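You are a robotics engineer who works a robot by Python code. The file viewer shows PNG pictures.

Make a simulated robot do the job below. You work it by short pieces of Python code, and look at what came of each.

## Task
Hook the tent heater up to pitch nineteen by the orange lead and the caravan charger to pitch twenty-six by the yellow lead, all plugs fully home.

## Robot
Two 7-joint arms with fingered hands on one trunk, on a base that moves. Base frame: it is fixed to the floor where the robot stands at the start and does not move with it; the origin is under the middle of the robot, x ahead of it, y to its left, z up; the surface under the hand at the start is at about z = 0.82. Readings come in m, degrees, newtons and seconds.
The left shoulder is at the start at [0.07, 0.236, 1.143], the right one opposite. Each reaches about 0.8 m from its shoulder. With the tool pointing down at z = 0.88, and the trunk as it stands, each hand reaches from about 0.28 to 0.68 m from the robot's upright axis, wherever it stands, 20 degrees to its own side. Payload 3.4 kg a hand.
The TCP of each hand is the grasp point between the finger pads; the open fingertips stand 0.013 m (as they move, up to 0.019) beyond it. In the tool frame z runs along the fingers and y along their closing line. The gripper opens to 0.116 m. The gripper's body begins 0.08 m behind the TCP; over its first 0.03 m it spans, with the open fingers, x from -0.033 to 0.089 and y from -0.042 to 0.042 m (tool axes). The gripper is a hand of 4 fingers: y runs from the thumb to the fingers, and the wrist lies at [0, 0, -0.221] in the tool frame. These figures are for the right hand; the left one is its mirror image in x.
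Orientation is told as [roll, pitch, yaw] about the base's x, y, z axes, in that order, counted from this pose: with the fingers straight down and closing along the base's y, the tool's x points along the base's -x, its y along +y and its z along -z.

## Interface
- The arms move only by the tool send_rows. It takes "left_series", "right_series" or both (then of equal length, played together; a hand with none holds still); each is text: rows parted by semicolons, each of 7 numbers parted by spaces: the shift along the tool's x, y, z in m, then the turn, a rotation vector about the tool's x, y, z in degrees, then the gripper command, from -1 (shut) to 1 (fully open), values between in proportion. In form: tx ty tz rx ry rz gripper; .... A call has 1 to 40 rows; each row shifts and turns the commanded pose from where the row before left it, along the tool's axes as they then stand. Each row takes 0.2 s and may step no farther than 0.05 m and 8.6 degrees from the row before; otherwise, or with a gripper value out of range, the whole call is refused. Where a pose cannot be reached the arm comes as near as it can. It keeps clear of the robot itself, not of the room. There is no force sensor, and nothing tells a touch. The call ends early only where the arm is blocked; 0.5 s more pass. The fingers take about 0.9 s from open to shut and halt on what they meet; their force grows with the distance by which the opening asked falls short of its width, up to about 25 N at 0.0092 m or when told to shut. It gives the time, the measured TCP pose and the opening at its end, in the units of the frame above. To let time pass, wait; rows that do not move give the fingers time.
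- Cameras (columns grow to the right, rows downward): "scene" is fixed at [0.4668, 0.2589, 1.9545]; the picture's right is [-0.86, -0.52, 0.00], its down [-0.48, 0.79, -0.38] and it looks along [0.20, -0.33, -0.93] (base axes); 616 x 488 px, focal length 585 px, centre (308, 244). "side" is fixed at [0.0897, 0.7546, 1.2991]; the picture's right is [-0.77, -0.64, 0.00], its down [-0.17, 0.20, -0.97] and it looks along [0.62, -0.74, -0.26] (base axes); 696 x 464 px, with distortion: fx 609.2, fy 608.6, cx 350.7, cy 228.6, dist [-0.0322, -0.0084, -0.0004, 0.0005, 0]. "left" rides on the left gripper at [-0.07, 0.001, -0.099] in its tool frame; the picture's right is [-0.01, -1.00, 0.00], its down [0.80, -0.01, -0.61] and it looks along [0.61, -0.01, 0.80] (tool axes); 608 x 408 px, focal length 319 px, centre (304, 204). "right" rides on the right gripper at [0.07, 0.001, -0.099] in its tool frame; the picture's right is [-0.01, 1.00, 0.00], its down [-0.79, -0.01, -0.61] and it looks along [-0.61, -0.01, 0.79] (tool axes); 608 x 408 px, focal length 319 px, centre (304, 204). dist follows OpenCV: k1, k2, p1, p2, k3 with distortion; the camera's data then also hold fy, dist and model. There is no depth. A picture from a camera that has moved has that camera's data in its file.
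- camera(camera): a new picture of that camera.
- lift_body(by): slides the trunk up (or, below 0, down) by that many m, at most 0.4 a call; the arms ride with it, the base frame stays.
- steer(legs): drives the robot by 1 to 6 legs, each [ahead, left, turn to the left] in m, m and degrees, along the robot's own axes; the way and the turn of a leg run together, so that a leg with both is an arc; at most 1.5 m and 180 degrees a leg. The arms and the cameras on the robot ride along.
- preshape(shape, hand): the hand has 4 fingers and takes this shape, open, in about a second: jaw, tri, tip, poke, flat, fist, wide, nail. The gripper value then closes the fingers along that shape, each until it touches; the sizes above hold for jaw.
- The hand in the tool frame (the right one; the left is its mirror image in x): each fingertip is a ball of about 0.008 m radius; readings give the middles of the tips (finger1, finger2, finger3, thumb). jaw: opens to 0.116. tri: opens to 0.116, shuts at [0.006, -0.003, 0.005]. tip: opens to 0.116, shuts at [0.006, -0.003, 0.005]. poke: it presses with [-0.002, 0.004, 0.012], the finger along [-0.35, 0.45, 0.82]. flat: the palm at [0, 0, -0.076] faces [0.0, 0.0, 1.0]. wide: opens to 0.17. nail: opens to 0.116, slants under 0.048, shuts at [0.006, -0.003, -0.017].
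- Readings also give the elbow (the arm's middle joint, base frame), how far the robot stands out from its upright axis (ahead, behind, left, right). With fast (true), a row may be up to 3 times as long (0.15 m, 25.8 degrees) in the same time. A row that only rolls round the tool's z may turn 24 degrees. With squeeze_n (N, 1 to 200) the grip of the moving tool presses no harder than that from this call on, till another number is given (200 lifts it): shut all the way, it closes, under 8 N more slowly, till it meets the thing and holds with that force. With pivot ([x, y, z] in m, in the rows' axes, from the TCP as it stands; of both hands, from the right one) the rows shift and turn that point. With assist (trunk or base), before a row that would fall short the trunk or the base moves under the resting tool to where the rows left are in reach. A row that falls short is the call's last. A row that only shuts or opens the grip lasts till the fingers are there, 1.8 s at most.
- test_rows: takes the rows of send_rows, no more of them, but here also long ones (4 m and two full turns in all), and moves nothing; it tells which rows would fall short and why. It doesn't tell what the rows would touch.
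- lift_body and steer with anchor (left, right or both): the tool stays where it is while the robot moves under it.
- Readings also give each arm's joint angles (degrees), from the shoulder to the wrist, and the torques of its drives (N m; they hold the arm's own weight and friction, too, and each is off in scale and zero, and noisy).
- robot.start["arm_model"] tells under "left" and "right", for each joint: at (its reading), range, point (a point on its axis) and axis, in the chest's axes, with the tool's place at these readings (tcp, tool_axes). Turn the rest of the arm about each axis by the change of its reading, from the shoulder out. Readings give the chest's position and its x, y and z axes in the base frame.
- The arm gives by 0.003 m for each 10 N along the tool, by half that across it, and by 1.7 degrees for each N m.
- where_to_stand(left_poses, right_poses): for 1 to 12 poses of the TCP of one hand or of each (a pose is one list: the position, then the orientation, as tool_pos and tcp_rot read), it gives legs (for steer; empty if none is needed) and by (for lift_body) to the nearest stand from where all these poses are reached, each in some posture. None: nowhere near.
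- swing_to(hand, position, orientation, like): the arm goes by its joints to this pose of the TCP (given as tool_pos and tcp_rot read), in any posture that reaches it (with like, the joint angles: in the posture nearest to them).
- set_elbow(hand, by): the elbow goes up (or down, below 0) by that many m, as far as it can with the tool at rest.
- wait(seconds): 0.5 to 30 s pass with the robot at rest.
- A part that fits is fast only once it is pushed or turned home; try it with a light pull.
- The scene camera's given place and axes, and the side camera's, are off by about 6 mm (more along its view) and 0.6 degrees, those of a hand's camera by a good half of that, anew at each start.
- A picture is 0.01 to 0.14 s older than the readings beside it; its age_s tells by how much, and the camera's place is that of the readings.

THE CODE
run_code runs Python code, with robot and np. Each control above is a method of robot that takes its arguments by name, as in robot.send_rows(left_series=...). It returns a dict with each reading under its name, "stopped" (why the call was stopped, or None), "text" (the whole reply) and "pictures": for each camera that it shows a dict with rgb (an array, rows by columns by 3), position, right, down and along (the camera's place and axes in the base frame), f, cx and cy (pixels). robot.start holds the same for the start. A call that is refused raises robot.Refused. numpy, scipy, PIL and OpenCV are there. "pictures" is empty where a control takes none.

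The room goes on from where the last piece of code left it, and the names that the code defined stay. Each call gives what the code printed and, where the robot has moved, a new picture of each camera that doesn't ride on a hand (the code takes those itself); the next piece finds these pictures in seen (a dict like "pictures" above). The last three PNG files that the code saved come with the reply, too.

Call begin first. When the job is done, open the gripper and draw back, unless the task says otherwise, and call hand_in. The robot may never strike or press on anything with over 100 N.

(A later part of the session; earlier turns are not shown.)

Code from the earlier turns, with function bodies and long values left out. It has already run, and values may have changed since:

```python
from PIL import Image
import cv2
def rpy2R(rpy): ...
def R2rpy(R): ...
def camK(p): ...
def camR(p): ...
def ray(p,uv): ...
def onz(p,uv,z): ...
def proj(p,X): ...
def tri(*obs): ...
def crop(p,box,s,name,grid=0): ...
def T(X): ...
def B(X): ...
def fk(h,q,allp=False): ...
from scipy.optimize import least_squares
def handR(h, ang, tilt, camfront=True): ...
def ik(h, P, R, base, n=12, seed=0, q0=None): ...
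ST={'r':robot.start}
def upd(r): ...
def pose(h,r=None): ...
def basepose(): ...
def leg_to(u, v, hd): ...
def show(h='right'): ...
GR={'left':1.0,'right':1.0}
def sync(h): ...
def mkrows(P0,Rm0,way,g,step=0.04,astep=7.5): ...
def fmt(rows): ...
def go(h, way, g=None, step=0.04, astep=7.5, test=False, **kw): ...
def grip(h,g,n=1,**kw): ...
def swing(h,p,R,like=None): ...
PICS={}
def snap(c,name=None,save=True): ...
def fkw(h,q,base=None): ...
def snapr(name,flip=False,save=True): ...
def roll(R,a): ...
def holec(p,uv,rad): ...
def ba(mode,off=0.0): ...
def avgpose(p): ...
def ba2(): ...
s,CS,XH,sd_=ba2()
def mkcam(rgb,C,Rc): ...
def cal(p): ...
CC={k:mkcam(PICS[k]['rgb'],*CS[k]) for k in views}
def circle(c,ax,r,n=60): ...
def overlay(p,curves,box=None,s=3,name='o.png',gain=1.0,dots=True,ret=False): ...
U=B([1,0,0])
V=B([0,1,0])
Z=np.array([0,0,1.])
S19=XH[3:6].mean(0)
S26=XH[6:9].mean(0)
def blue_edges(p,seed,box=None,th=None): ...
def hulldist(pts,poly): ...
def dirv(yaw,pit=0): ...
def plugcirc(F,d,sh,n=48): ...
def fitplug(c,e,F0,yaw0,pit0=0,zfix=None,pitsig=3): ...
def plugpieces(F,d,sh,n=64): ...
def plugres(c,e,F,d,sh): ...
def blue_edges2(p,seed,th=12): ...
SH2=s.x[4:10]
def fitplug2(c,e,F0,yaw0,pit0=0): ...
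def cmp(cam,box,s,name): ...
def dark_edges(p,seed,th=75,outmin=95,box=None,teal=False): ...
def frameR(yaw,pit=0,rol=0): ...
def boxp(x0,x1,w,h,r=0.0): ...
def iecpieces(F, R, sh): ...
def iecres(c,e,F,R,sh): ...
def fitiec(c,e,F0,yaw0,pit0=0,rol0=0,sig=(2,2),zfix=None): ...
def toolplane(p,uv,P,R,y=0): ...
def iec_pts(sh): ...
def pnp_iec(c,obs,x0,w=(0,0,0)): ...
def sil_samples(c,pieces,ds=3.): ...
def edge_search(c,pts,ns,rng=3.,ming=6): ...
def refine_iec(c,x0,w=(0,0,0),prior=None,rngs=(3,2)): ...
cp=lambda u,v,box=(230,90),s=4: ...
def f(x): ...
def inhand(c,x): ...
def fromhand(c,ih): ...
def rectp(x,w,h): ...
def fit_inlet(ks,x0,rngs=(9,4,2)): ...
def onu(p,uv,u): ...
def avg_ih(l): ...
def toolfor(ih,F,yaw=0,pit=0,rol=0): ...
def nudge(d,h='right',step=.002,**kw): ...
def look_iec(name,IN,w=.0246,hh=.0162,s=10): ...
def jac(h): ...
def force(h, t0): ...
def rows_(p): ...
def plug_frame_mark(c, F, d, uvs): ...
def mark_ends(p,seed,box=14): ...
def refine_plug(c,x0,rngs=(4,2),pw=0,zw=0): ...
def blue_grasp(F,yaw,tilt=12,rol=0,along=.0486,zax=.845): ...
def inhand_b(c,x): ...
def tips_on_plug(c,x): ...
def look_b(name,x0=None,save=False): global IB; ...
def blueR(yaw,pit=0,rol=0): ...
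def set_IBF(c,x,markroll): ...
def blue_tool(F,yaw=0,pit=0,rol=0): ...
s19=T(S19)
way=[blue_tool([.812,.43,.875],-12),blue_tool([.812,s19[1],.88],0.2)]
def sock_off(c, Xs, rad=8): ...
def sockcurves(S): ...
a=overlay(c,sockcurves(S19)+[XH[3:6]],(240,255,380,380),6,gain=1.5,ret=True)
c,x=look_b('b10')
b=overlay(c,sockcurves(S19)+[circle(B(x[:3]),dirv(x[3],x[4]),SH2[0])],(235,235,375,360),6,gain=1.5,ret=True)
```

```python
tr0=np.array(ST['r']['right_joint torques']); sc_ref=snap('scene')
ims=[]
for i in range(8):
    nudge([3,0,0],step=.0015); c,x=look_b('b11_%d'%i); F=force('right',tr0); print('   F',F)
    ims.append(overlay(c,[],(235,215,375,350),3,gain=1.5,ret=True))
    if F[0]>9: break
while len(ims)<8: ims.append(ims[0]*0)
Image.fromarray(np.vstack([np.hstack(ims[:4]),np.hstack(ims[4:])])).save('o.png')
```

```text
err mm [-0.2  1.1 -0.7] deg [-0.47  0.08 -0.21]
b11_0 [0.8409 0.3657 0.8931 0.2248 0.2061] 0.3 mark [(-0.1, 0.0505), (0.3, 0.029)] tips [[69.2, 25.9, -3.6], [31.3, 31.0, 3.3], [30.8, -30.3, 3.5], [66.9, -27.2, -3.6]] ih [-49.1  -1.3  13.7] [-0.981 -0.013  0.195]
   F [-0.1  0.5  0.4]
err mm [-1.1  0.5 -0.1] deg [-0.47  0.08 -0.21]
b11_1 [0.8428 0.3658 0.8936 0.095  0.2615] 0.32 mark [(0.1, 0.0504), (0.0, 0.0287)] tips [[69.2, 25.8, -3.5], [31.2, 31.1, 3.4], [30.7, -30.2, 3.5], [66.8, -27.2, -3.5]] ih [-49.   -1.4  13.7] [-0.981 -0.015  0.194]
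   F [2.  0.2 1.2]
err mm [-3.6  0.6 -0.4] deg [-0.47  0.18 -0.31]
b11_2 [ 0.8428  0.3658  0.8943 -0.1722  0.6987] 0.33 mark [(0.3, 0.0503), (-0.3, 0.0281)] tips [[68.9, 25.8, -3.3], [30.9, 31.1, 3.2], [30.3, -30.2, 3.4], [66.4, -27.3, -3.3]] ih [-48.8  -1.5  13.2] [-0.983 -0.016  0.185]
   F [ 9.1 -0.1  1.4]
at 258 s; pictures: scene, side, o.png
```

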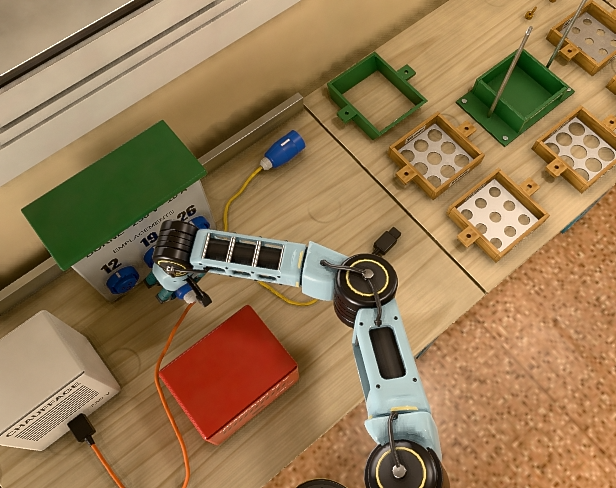

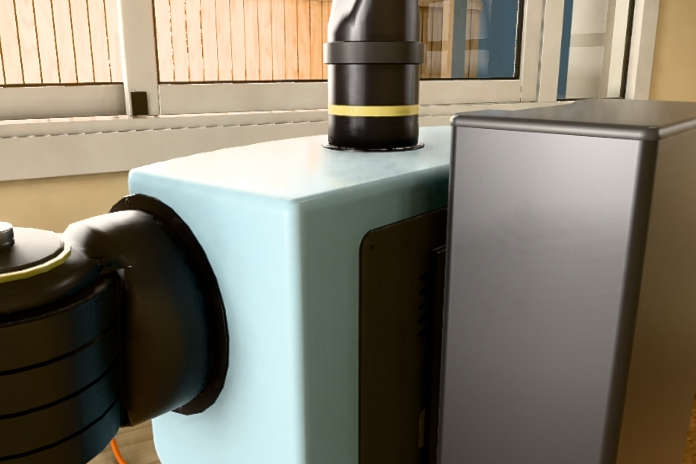

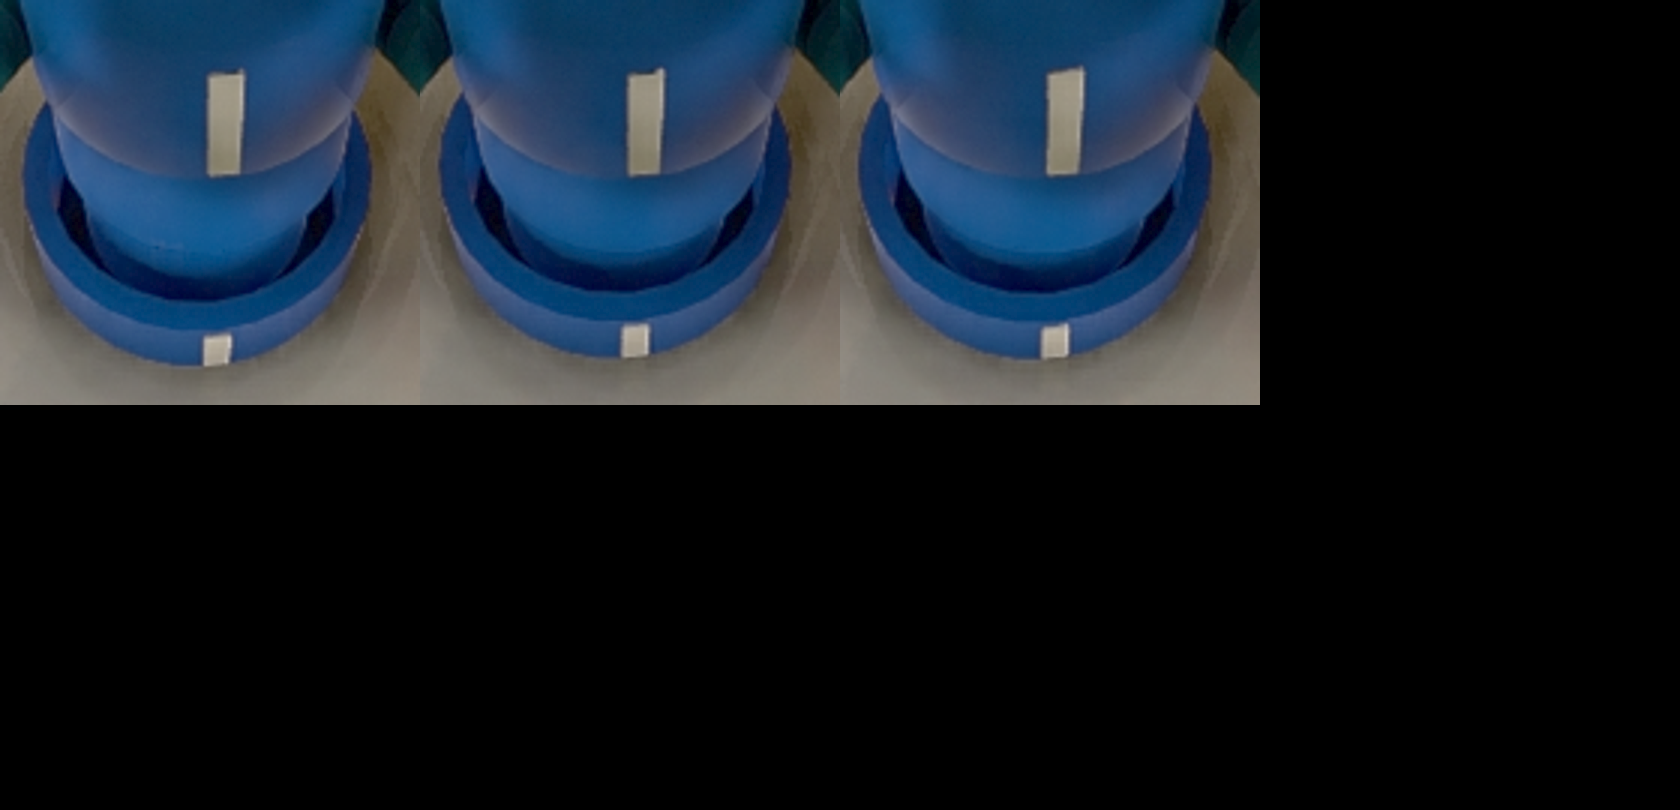

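```python
nudge([-4,0,0])
def curve_edges(c,curve,rng=2.5,ming=5,mask=None):
    q=proj(c,curve); t=np.gradient(q,axis=0); t/=np.linalg.norm(t,axis=1)[:,None]; n=np.c_[t[:,1],-t[:,0]]
    if mask is not None: q,n=q[mask],n[mask]
    return edge_search(c,q,n,rng,ming)
def circ_res(c,e,cen,r):
    o=np.array(c['position']); V_=np.array([ray(c,p)[1] for p in e]); t=((cen-o)@U)/(V_@U); X=o+V_*t[:,None]-cen
    return (np.linalg.norm(X,axis=1)-r)*1000
def arc(cen,r,a0,a1,n=30):
    a=np.radians(np.linspace(a0,a1,n)); return cen+r*(np.outer(np.cos(a),Z)+np.outer(np.sin(a),V))
# socket sizes from the calibration views
for name,d0,r0,a0,a1 in [('ring inner',.009,.0262,-70,70),('ring base',.025,.031,-45,45),('ring outer',.009,.031,-70,70),('face',.0,.019,-180,180)]:
    Ed=[(CC[k],S,curve_edges(CC[k],arc(S+d0*U,r0,a0,a1),2.5,4)) for k in ['r3','r4','r5','r6','r8'] for S in (S19,S26)]
    s=least_squares(lambda x:np.concatenate([circ_res(c_,e,S+x[0]*U,x[1]) for c_,S,e in Ed if len(e)]),[d0,r0],loss='soft_l1',f_scale=.2,x_scale=.001)
    print(name,s.x,np.median(np.abs(s.fun)))
c=cal(PICS['b11_1'])
crop(c,(240,225,375,345),10,'a.png',10)
crop(CC['r4'],(0,20,70,130),8,'b.png',10)
```

```text
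err mm [-0. -0.  0.] deg [-0.47  0.08 -0.21]
ring inner [0.0084 0.0261] 0.08959251402498869
ring base [0.0243 0.0309] 0.09800296599409355
ring outer [0.0083 0.0309] 0.12519500850809162
face [0.0001 0.0193] 0.3576673454699572
at 259 s; pictures: scene, side, a.png, b.png
```

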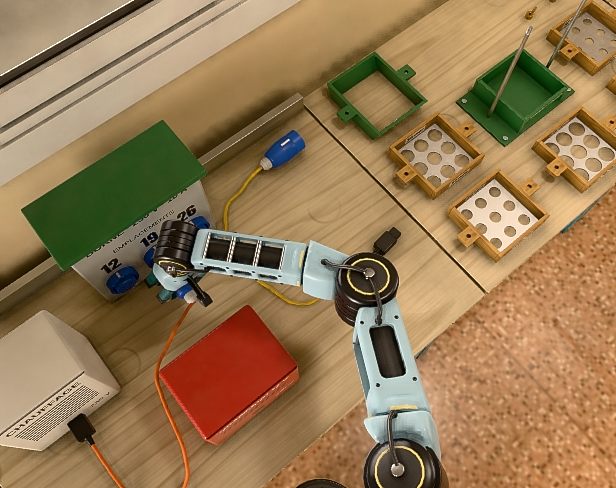

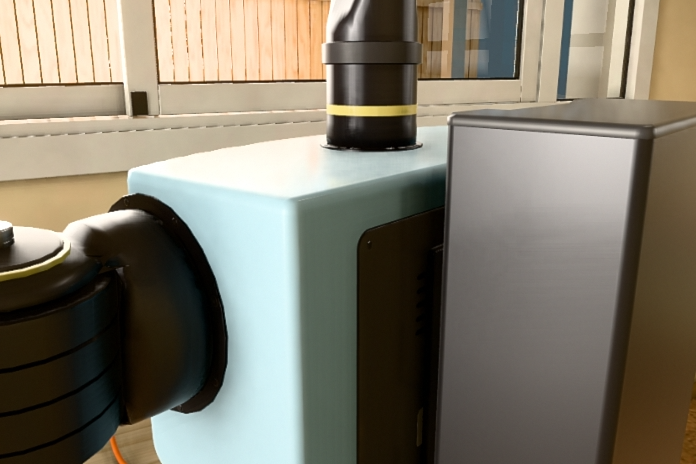

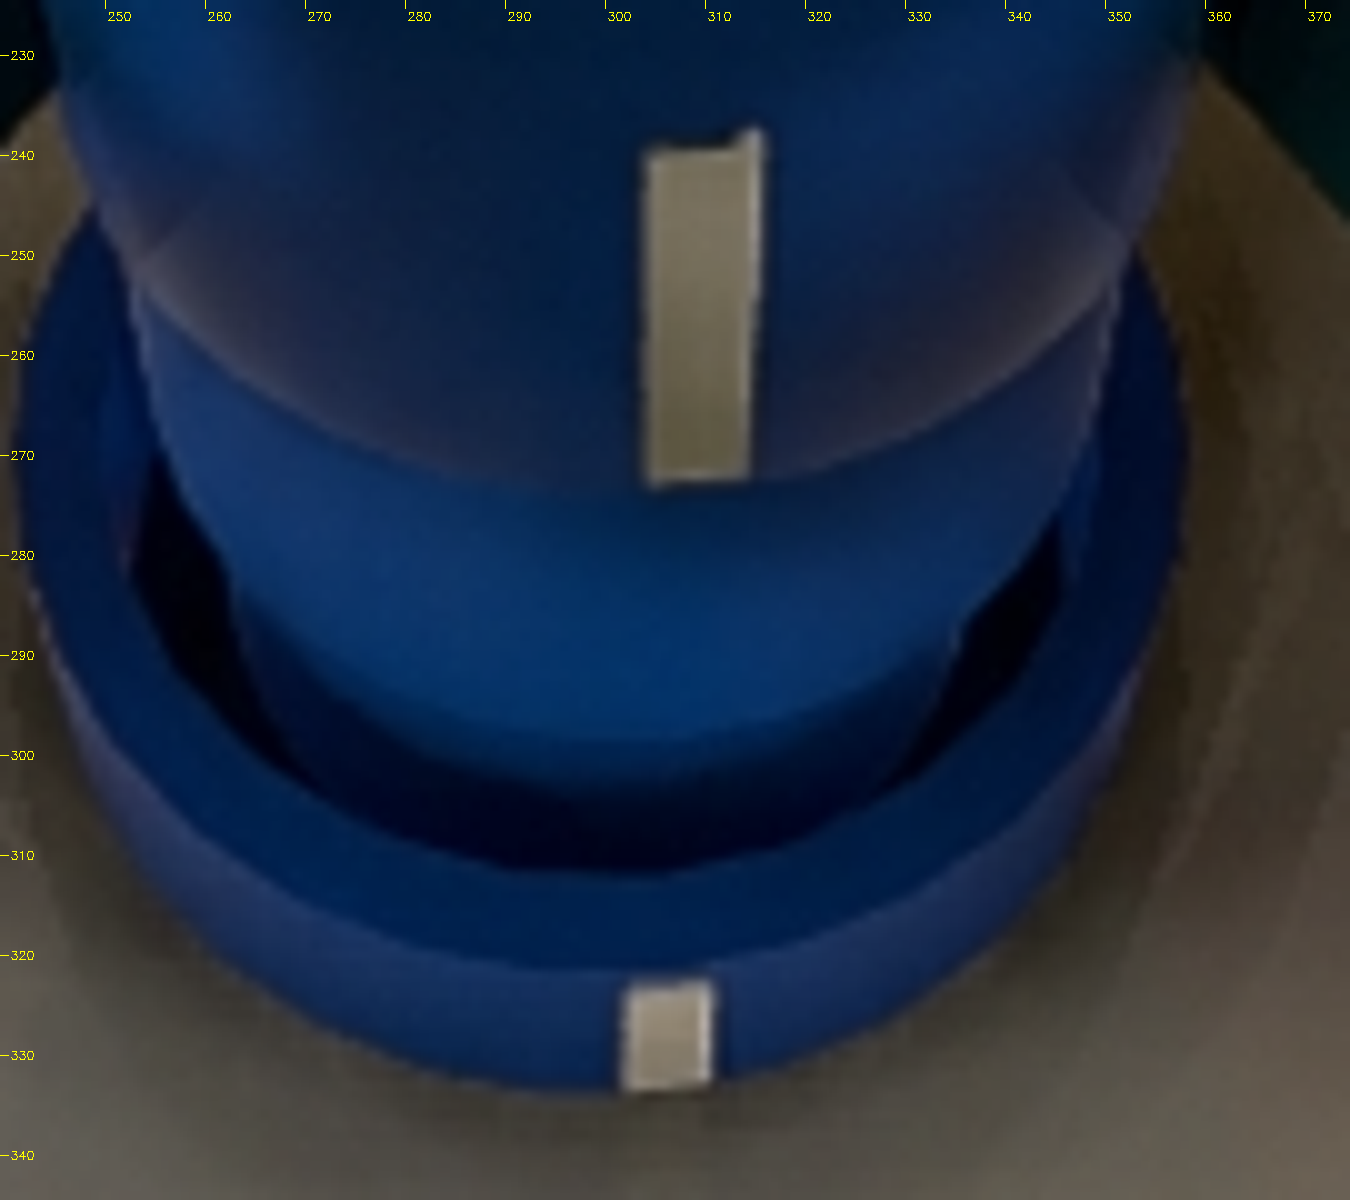

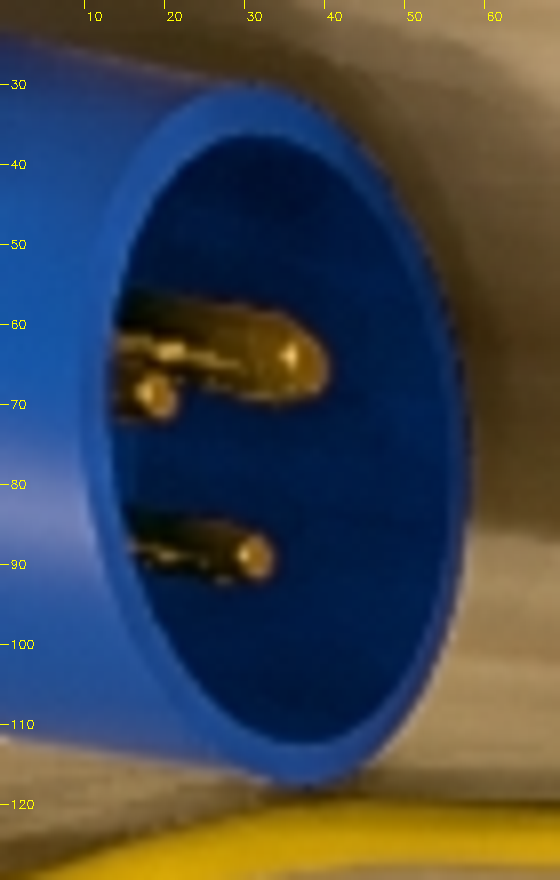

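```python
def ring_fit(c,S0_,free_u=False):
    S=S0_.copy()
    specs=[(.0084,.0261,-50,50),(.0083,.0309,-30,-8),(.0083,.0309,10,35),(.0083,.0309,-100,-75),(.0083,.0309,80,105),(.0243,.0309,-35,-6),(.0243,.0309,10,40)]
    for rng in (3.5,2):
        Ed=[(d,r,curve_edges(c,arc(S+d*U,r,a0,a1,14),rng,3)) for d,r,a0,a1 in specs]
        s=least_squares(lambda x:np.r_[np.concatenate([circ_res(c,e,S+B(x)+d*U,r) for d,r,e in Ed if len(e)]),0 if free_u else x[0]*1e5],np.zeros(3),loss='soft_l1',f_scale=.2,x_scale=.001)
        S=S+B(s.x)
    return T(S),np.median(np.abs(s.fun))
def rim_fit(c,F0,r=.0241):
    F=B(F0)
    for rng in (2.5,1.5):
        e=np.vstack([curve_edges(c,arc(F,r,a0,a1,20),rng,2) for a0,a1 in [(-70,-25),(30,75)]])
        s=least_squares(lambda x:circ_res(c,e,F+B([0,*x]),r),np.zeros(2),loss='soft_l1',f_scale=.2,x_scale=.001); F=F+B([0,*s.x])
    return T(F),np.median(np.abs(s.fun))
for k in ['b10','b11_0','b11_1','b11_2']:
    c=cal(PICS[k]); P,R=c['tool']; F0=T(P+R@np.array([-.049,-.0014,.0137]))
    Sf,e1=ring_fit(c,S19,True); Ff,e2=rim_fit(c,F0)
    Sx=onu(c,proj(c,B(Sf)),Ff[0]+.0003)
    print(k,'socket',Sf,round(e1,2),'rim',Ff,round(e2,2),'diff',((Sf-Ff)*1000).round(1),'if in contact',((Sx-Ff)*1000).round(1))
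```

```text
b10 socket [0.8442 0.3654 0.8946] 0.11 rim [0.8377 0.3657 0.8946] 0.13 diff [ 6.6 -0.4 -0. ] if in contact [ 0.3 -0.8  3.7]
b11_0 socket [0.8443 0.3648 0.8937] 0.11 rim [0.8408 0.3658 0.8932] 0.16 diff [ 3.5 -0.9  0.5] if in contact [ 0.3 -1.1  2.4]
b11_1 socket [0.8439 0.3647 0.8937] 0.1 rim [0.8428 0.3658 0.8939] 0.07 diff [ 1.1 -1.1 -0.2] if in contact [ 0.3 -1.2  0.3]
b11_2 socket [0.8436 0.3647 0.8944] 0.1 rim [0.8431 0.3659 0.8943] 0.19 diff [ 0.5 -1.2  0. ] if in contact [ 0.3 -1.2  0.2]
at 259 s; pictures: none, as the robot has not moved
```

```python
def offs(name,S):
    snapr(name,save=False); c=cal(PICS[name]); P,R=c['tool']; F0=T(P+R@IB0)
    Sf,e1=ring_fit(c,S,True); Ff,e2=rim_fit(c,F0); d=(Sf-Ff)*1000
    print(name,'diff',d.round(1),round(e1,2),round(e2,2),'F',force('right',tr0)); return d,c
IB0=np.array([-.049,-.0014,.0137])
nudge([-1.5,-1.2,.2]); d,c=offs('b12',S19)
for i in range(3):
    if abs(d[1])<.25 and abs(d[2])<.4: break
    nudge([0,d[1],d[2]*.7]); d,c=offs('b12',S19)
for i in range(3):
    nudge([2.5,0,0],step=.00125); d,c=offs('b13_%d'%i,S19)
    if force('right',tr0)[0]>6: break
overlay(c,[],(235,215,375,350),6,'o.png',gain=1.5)
```

```text
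err mm [-0.6 -0.2 -0.7] deg [-0.47  0.08 -0.21]
b12 diff [ 1.7  1.  -0.3] 0.09 0.08 F [-0.5 -0.2  0.3]
err mm [ 0.5 -0.5 -0.1] deg [-0.47  0.08 -0.21]
b12 diff [ 1.6  0.2 -0.1] 0.11 0.16 F [-0.3  0.2  0.8]
err mm [-1.4 -0.1  0.2] deg [-0.47  0.08 -0.21]
b13_0 diff [0.7 0.2 0.1] 0.1 0.12 F [1.6 0.7 0.7]
err mm [ 0.3 -0.2  1.4] deg [-0.47 -0.02 -0.21]
b13_1 diff [-2.9 -0.2 -0.6] 0.11 0.12 F [0.1 0.4 0.3]
err mm [0.3 1.1 1.5] deg [-0.47 -0.02 -0.31]
b13_2 diff [-5.6 -0.  -1.2] 0.09 0.12 F [ 0.4  1.6 -0.7]
at 263 s; pictures: scene, side, o.png
```

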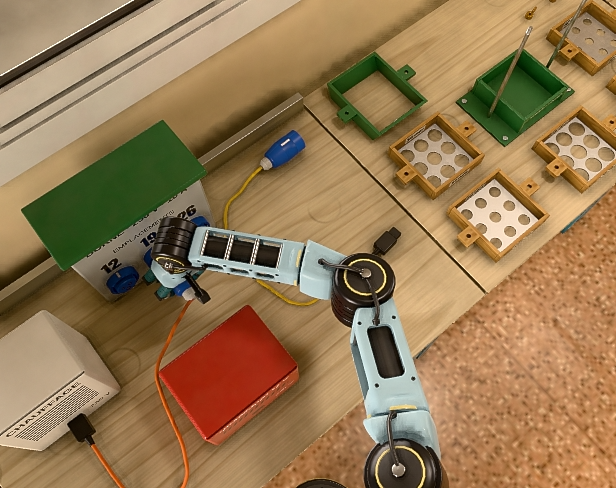

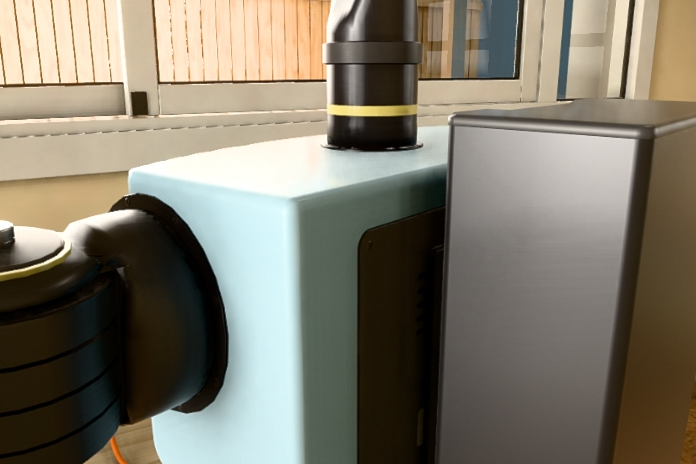

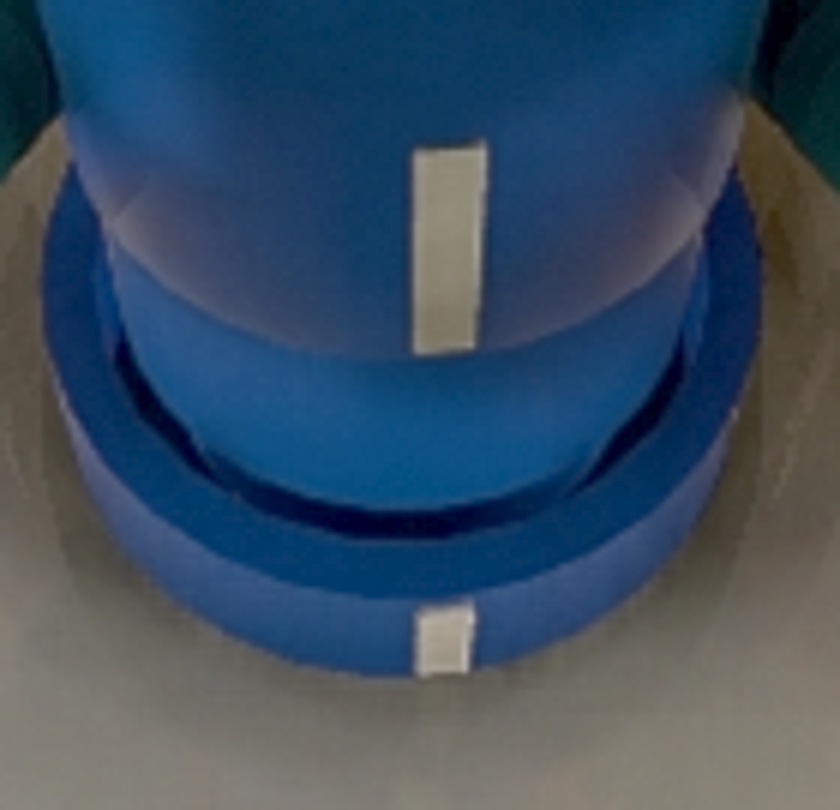

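```python
def depth_b(c,S):
    # plug front beyond the core face, from the two white marks
    P,R=c['tool']; a=c['rgb'].astype(float); f=np.minimum(a[...,0],a[...,1])
    u0=int(round(proj(c,S+.01*U+.031*Z)[0])); prof=f[:,u0-2:u0+3].mean(1); seg=prof[225:345]; th=(np.percentile(seg,92)+np.percentile(seg,25))/2
    cr=[225+i+(th-seg[i])/(seg[i+1]-seg[i]) for i in range(len(seg)-1) if (seg[i]-th)*(seg[i+1]-th)<0]
    return np.round(cr,1)
def post_shift(ref):
    p=snap('scene'); g=lambda p: p['rgb'][125:265,25:130].astype(np.float32).mean(2)
    return np.round(cv2.phaseCorrelate(g(ref),g(p))[0],2)
ims=[]
for i in range(8):
    nudge([3,0,-.1],step=.0015); snapr('b14_%d'%i,save=False); c=cal(PICS['b14_%d'%i]); F=force('right',tr0)
    print(i,'F',F,'front u',T(c['tool'][0]+c['tool'][1]@IB0),'marks',depth_b(c,S19),'post',post_shift(sc_ref))
    ims.append(overlay(c,[],(235,205,375,340),3,gain=1.5,ret=True))
    if F[0]>13: break
while len(ims)<8: ims.append(ims[0]*0)
Image.fromarray(np.vstack([np.hstack(ims[:4]),np.hstack(ims[4:])])).save('o.png')
```

```text
err mm [-1.4 -0.3  0. ] deg [-0.47  0.08 -0.21]
0 F [ 0.3  1.  -1.4] front u [0.8509 0.3649 0.8939] marks [239.4 273.5 313.9] post [-0. -0.]
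err mm [-1.6 -0.2  1. ] deg [-0.47  0.18 -0.31]
1 F [ 0.8  1.6 -1.4] front u [0.8538 0.3642 0.8943] marks [239.4 273.1 311.3 323.3 324.9] post [-0.02 -0.01]
err mm [-1.   0.   1.8] deg [-0.47  0.18 -0.31]
2 F [-0.1  1.5  0.1] front u [0.8574 0.3652 0.8957] marks [239.7 273.4 308.5] post [-0.02 -0.01]
err mm [-0.9  0.4  1.7] deg [-0.47  0.18 -0.31]
3 F [ 1.4  2.1 -1.8] front u [0.8602 0.3653 0.8952] marks [239.8 273.2 304.8 317.2 318.8] post [-0.03 -0.02]
err mm [-1.4 -1.7  1.6] deg [-0.47  0.18 -0.21]
4 F [ 1.8  1.2 -1.1] front u [0.8629 0.3639 0.8956] marks [239.6 272.4 301.9 314.6 319.9] post [-0.03 -0.01]
err mm [-3.3  0.5  1.7] deg [-0.47  0.38 -0.51]
5 F [ 6.   2.3 -2.4] front u [0.8637 0.3648 0.8956] marks [240.1 272.5 299.3 312.8 316.1 343.2] post [-0.02 -0.02]
err mm [-6.   0.7  2. ] deg [-0.66  0.58 -0.54]
6 F [14.6  3.7 -2.1] front u [0.8638 0.3648 0.895 ] marks [239.8 272.4 299.  312.6 316.7 343.1] post [-0.03 -0.01]
at 270 s; pictures: scene, side, o.png
```

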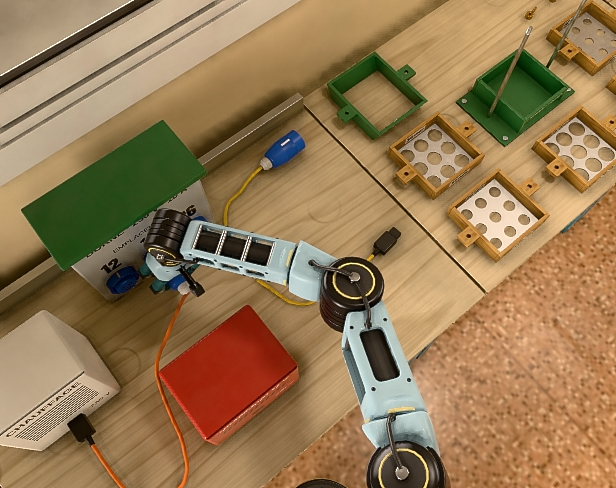

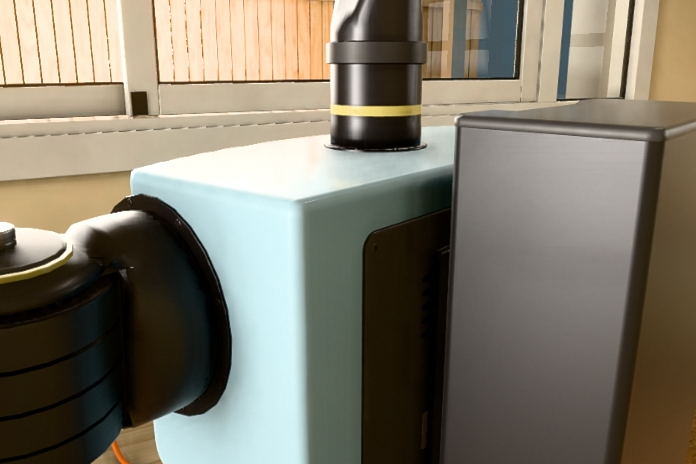

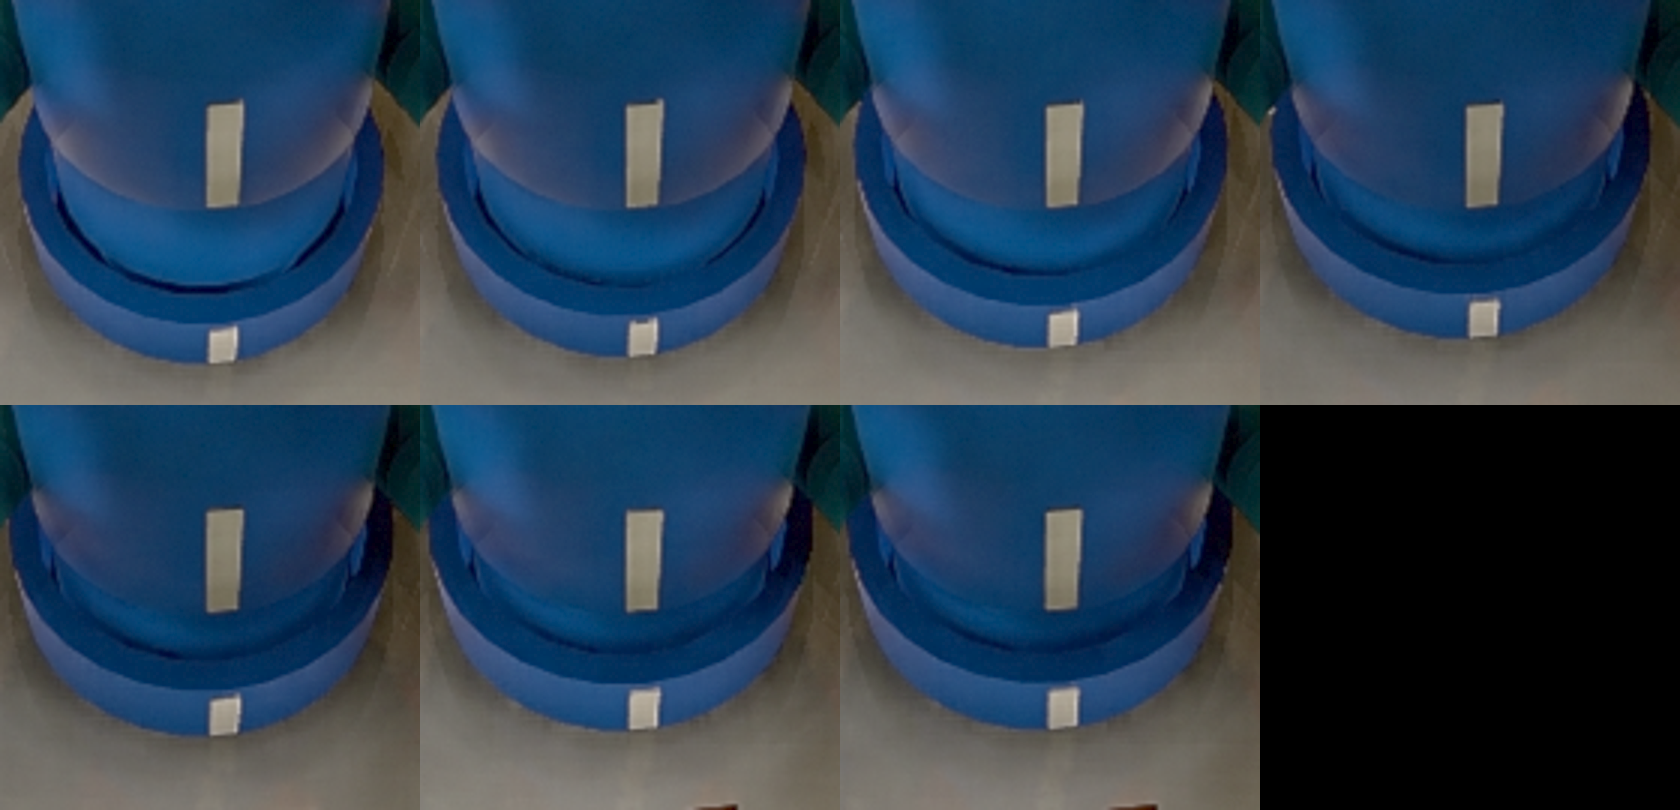

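```python
ims=[]
for i in range(6):
    nudge([2,-.3,.2],step=.001); snapr('b15_%d'%i,save=False); c=cal(PICS['b15_%d'%i]); F=force('right',tr0)
    print(i,'F',F,'front u',T(c['tool'][0]+c['tool'][1]@IB0),'marks',depth_b(c,S19),'post',post_shift(sc_ref),ST['r']['right_opening'])
    ims.append(overlay(c,[],(235,205,375,340),3,gain=1.5,ret=True))
    if F[0]>27: break
while len(ims)<8: ims.append(ims[0]*0)
Image.fromarray(np.vstack([np.hstack(ims[:4]),np.hstack(ims[4:])])).save('o.png')
```

```text
err mm [-6.9 -0.1  3.1] deg [-0.76  0.78 -0.36]
0 F [21.3  3.7 -1.4] front u [0.8653 0.3642 0.8961] marks [239.3 271.5 298.3 311.8 317.3 343.1] post [-0.02 -0.  ] 0.0427
err mm [-8.7  0.2  2.9] deg [-0.57  0.88 -0.32]
1 F [23.7  3.2  1.1] front u [0.8655 0.3643 0.8961] marks [239.1 271.4 298.2 311.7 317.6 342.8] post [-0.02 -0.02] 0.0427
err mm [-10.6   0.5   2.7] deg [-0.67  0.88 -0.34]
2 F [29.4  2.9  0.2] front u [0.8656 0.3642 0.8961] marks [238.3 271.3 298.1 311.7 317.4 342.8] post [-0.03 -0.03] 0.0427
at 272 s; pictures: scene, side, o.png
```

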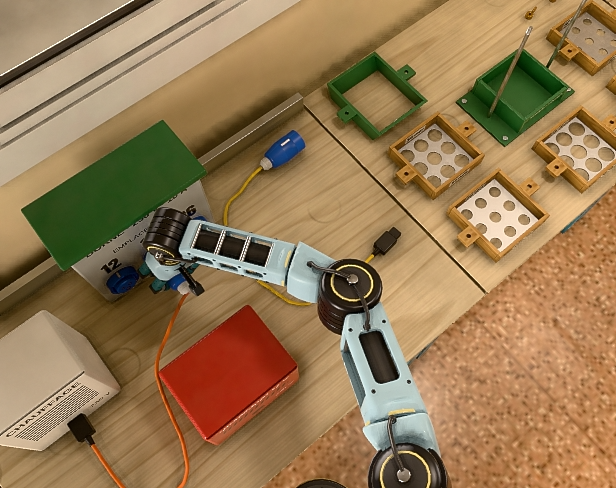

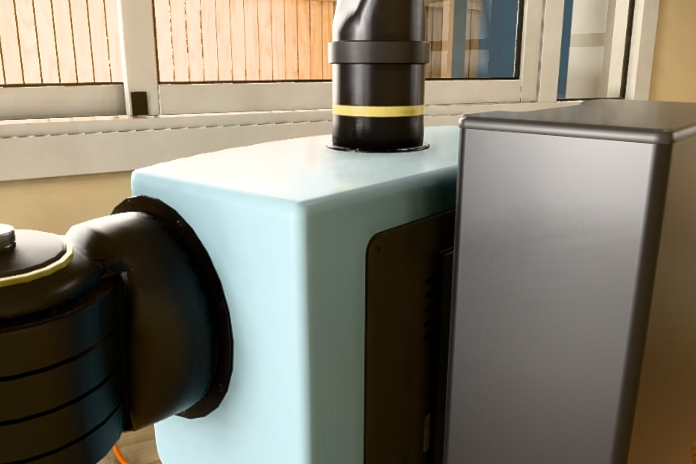

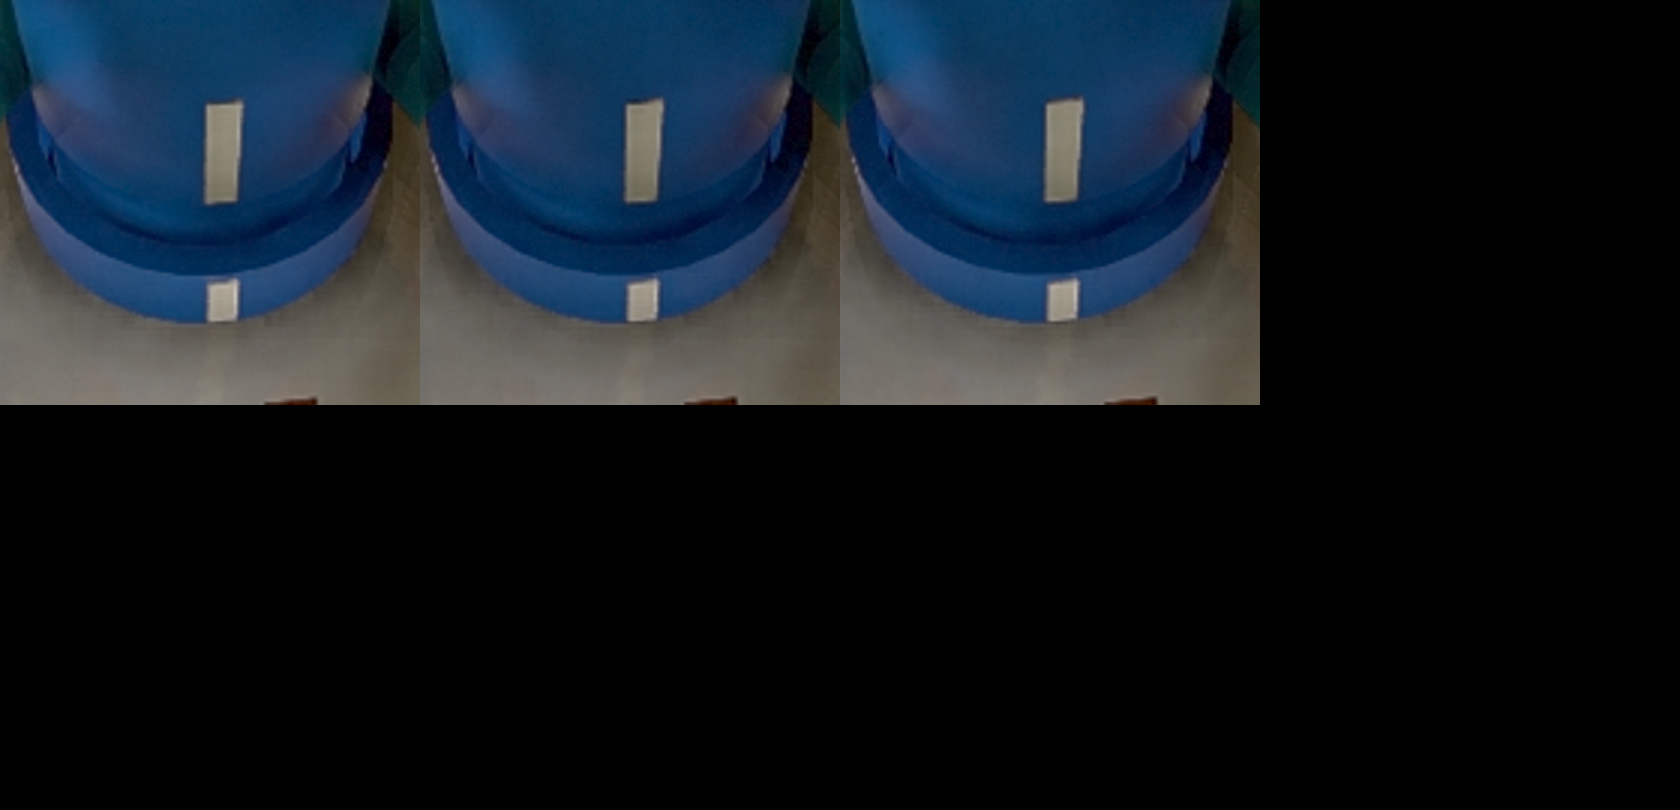

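```python
print(np.array(ST['r']['right_joint torques'])-tr0, jac('right')@force('right',tr0))
for i,dd in enumerate([-7,-3.5,-1.5,-1.5,-1.5]):
    nudge([dd,0,0],step=.0015); snapr('b16_%d'%i,save=False); c=cal(PICS['b16_%d'%i]); F=force('right',tr0)
    print(i,'F',F,'front u',T(c['tool'][0]+c['tool'][1]@IB0),'marks',depth_b(c,S19))
    if F[0]<-5: break
```

```text
[ 9.05 -0.19  3.84 -3.07 -3.17 -5.5  -0.18] [ 8.1546  0.6437  4.9588 -2.7153 -3.0538 -5.6114 -0.0006]
err mm [-4.   0.4  2.7] deg [-0.67  0.78 -0.24]
0 F [16.4  1.1  0.3] front u [0.8653 0.3642 0.8962] marks [239.5 271.4 298.3 311.7 317.4 342.7]
err mm [-0.8  0.4  2.6] deg [-0.67  0.68 -0.34]
1 F [ 7.5  1.4 -1.7] front u [0.8652 0.3645 0.8961] marks [240.1 272.1 298.6 311.8 317.5 342.8]
err mm [0.6 0.5 2.6] deg [-0.47  0.58 -0.41]
2 F [ 3.1  1.2 -1.7] front u [0.8651 0.3645 0.8961] marks [240.3 272.3 298.7 311.8 317.5 342.7]
err mm [0.4 0.2 3.2] deg [-0.47  0.48 -0.41]
3 F [-4.7  0.4 -2.8] front u [0.8633 0.364  0.8966] marks [241.1 272.4 298.6 311.8 317.4 343.3]
err mm [1.8 0.1 3.2] deg [-0.47  0.28 -0.31]
4 F [-7.  -1.1 -2.8] front u [0.8632 0.3639 0.8967] marks [241.3 272.4 298.6 311.8 317.2 343.1]
at 276 s; pictures: scene, side
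```

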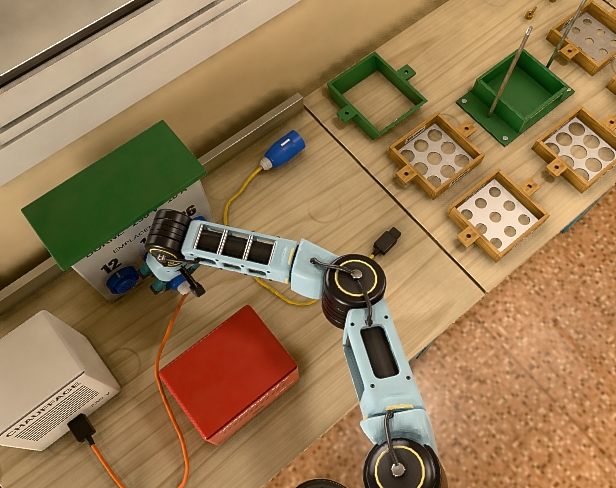

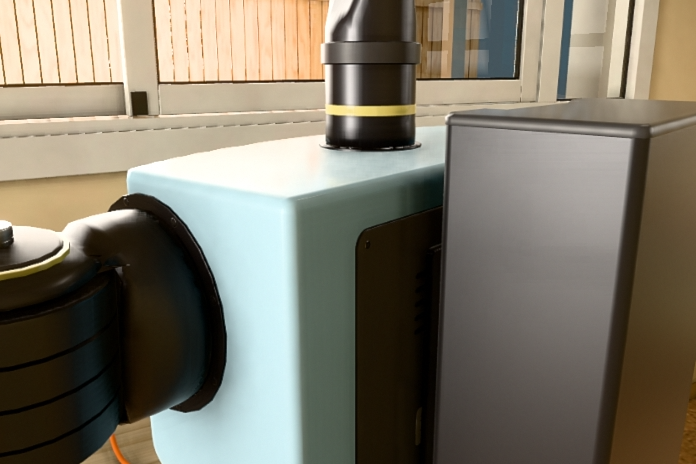

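```python
nudge([2.2,0,1]); print(force('right',tr0))
grip('right',.05,2); snapr('b17',save=False); c=cal(PICS['b17']); print(force('right',tr0),depth_b(c,S19))
x,er=refine_plug(c,[.864,.3645,.894,0,0],rngs=(4,2)); Sf,e1=ring_fit(c,S19,True); print(x,er,Sf,e1,'depth',x[0]-Sf[0],tips_on_plug(c,x))
tr1=np.array(ST['r']['right_joint torques'])
grip('right',-1,2); print(force('right',tr1))
for i,dd in enumerate([-1.5,-1.5,-1.5]):
    nudge([dd,0,0],step=.0015); snapr('b18_%d'%i,save=False); c=cal(PICS['b18_%d'%i]); F=force('right',tr1)
    print(i,'F',F,'front u',T(c['tool'][0]+c['tool'][1]@IB0),'marks',depth_b(c,S19))
    if F[0]<-8: break
Image.fromarray(PICS['b17']['rgb']).resize((1216,816),Image.BICUBIC).save('a.png')
```

```text
err mm [-0.4  0.   2.2] deg [-0.47  0.38 -0.41]
[-4.8 -1.2 -1.5]
opening 0.0613 [[0.0192, 0.0366, 0.0036], [-0.0192, 0.0393, 0.0036], [-0.0183, -0.0391, 0.0048], [0.0184, -0.0389, 0.0057]]
[-0.4  0.3 -0. ] [243.4 274.2 300.6 313.  318.9 343.2]
[ 0.8639  0.3647  0.8954 -0.3662 -0.7945] 0.30389394850493545 [0.8439 0.365  0.8938] 0.10648297157958911 depth 0.020025918051437497 [[70.5, 36.4, -4.1], [33.1, 40.0, 4.0], [31.8, -38.4, 2.6], [67.4, -39.1, -6.0]]
opening 0.041 [[0.019, 0.0265, 0.0041], [-0.0192, 0.0314, 0.0052], [-0.0192, -0.0296, 0.0043], [0.0178, -0.0261, 0.0038]]
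[0.8 1.1 1.7]
err mm [-0.1  1.3 -0.1] deg [-0.47 -0.02 -0.21]
0 F [-3.4  0.6  0.4] front u [0.8625 0.3649 0.8954] marks [244.  275.5 302.1 314.7 316.9]
err mm [ 1.2  1.2 -0.1] deg [-0.47 -0.02 -0.21]
1 F [-7.9 -0.3 -0.2] front u [0.8624 0.3648 0.8955] marks [244.9 275.6 302.1 314.7 317.3]
err mm [ 2.6  1.3 -0.2] deg [-0.47 -0.22 -0.31]
2 F [-10.9   0.7  -2.3] front u [0.862  0.365  0.8954] marks [245.6 276.1 302.3 314.9 316.5]
at 281 s; pictures: scene, side, a.png
```

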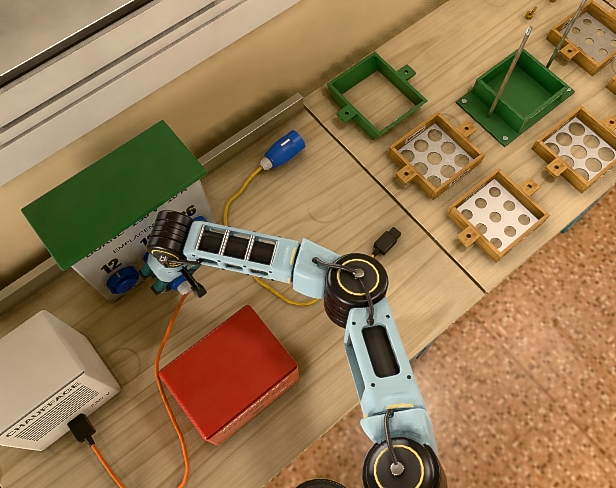

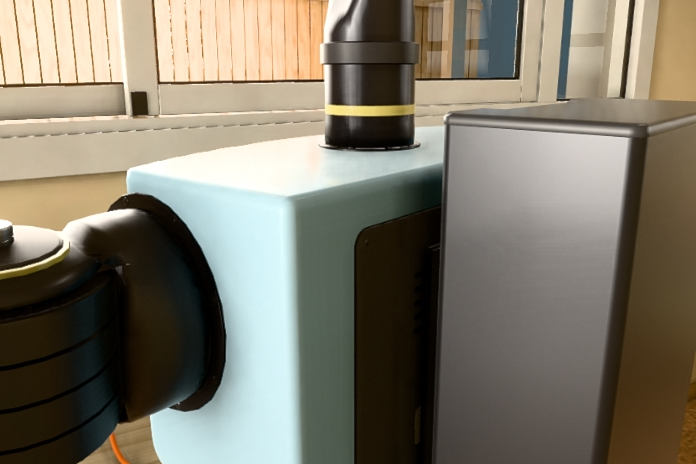

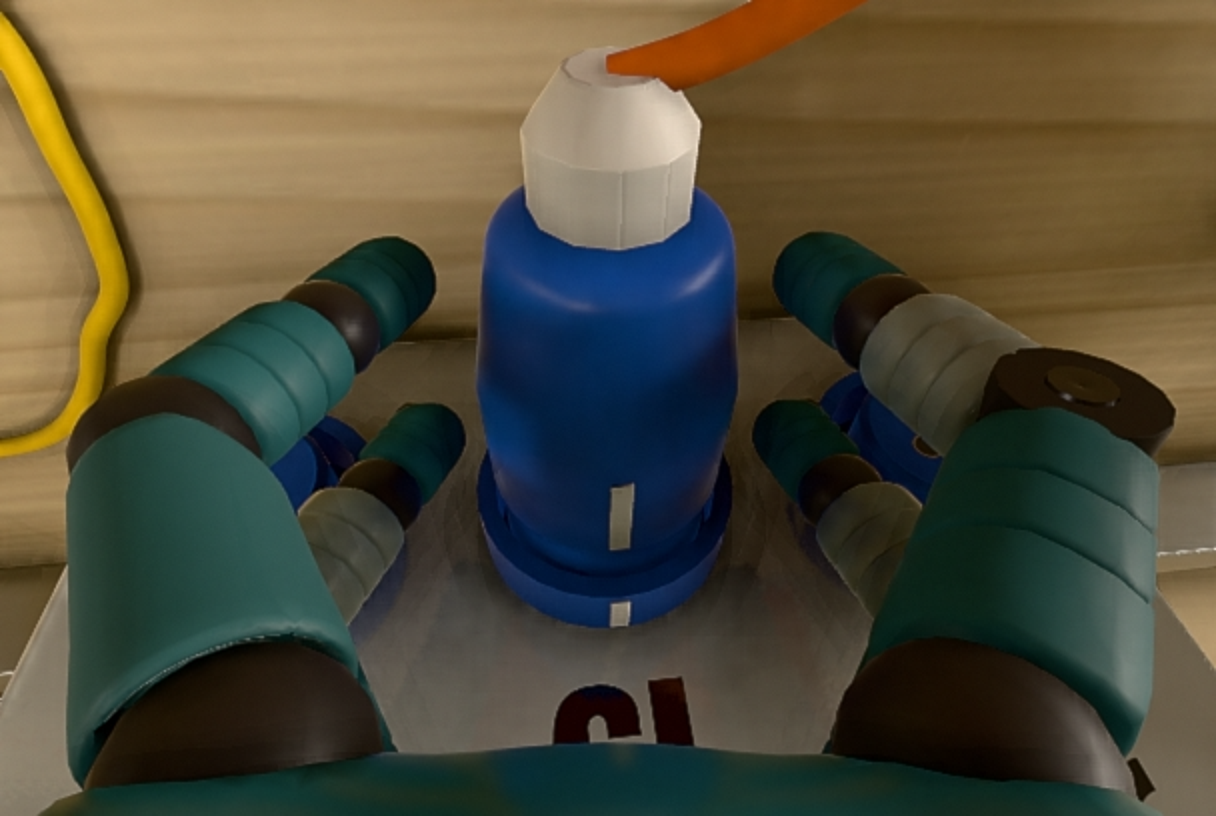

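```python
for i,dd in enumerate([6,6,4,3,3,2]):
    nudge([dd,0,0],step=.0015); snapr('b19_%d'%i,save=False); c=cal(PICS['b19_%d'%i]); F=force('right',tr1); m=depth_b(c,S19)
    print(i,'F',F,'front u',T(c['tool'][0]+c['tool'][1]@IB0),'marks',m,'post',post_shift(sc_ref))
    if F[0]>38 or abs(post_shift(sc_ref)).max()>.6: break
```

```text
err mm [-3.   1.2 -0.1] deg [-0.67  0.08 -0.25]
0 F [3.5 0.3 1.6] front u [0.8618 0.3644 0.8948] marks [243.1 275.3 302.  314.3 319.5] post [-0.02  0.  ]
err mm [-8.  -0.5  1.3] deg [-0.67  0.38 -0.15]
1 F [20.4  2.1  3.4] front u [0.8634 0.3638 0.8958] marks [242.9 274.4 301.1 313.8 319.1] post [-0.02 -0.03]
err mm [-11.6  -0.5   1.4] deg [-0.67  0.48 -0.04]
2 F [30.2  2.4  4.7] front u [0.8635 0.3636 0.8952] marks [241.8 273.7 300.7 313.7 319.4] post [-0.03 -0.  ]
err mm [-13.8  -0.3   0.8] deg [-0.77  0.58 -0.06]
3 F [37.4  2.9  5.8] front u [0.864  0.3636 0.8948] marks [241.6 273.4 300.4 313.5 318.5] post [-0.02 -0.02]
err mm [-16.5  -0.4   0.9] deg [-0.77  0.77  0.04]
4 F [44.4  1.8  6.2] front u [0.8647 0.3648 0.8955] marks [241.5 273.4 300.6 313.6 319.2 343.9] post [-0.02 -0.02]
at 285 s; pictures: scene, side
```

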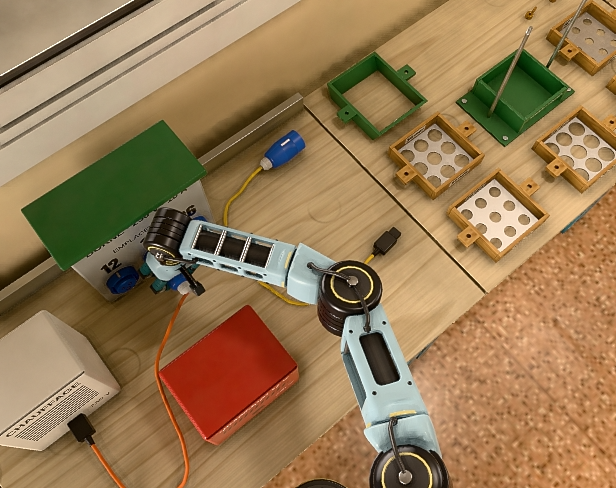

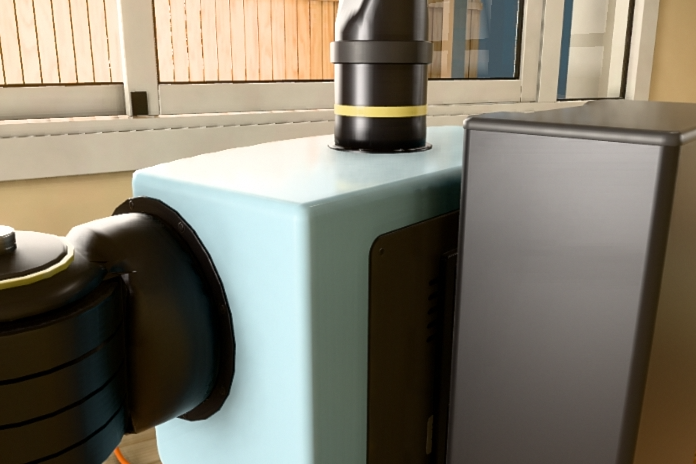

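```python
nudge([-16.5,0,0],step=.003); print(force('right',tr1))
rows=[[0]*6+[g] for g in np.linspace(-.3,.15,3)]
r=upd(robot.send_rows(right_series=fmt(rows))); GR['right']=.15
nudge([-18,-6,55],step=.012); nudge([-50,-20,60],step=.02); snapr('b20'); show()
go('right',[([.66,.20,1.10],handR('right',0,8,False))]); show()
```

```text
err mm [-1.2  1.3  0.2] deg [-0.67  0.28 -0.25]
[6.8 3.4 2.7]
err mm [-1.2  0.1  1.3] deg [-0.28 -0.02 -0.27]
err mm [0.2 3.2 1.4] deg [-0.28 -0.22 -0.27]
right T [0.7458 0.3415 1.0154] z [ 0.204  0.11  -0.973] x [-0.979  0.005 -0.204] open 0.0652 q [79.1, 67.0, -67.1, 94.4, -97.3, 90.2, 135.0] elbow [0.473 0.122 1.163] base [ 0.12   0.504 19.2  ] chest z 1.178 t 291.0
err mm [-0.2  4.3  2.2] deg [ 0.1   0.1  -0.29]
right T [0.6598 0.2043 1.1022] z [ 0.137  0.001 -0.991] x [-0.99   0.005 -0.137] open 0.0652 q [84.9, 88.2, -59.0, 104.4, -88.3, 108.6, 125.7] elbow [0.391 0.06  1.191] base [ 0.12   0.504 19.2  ] chest z 1.178 t 292.5
at 292 s; pictures: scene, side, b20.png
```

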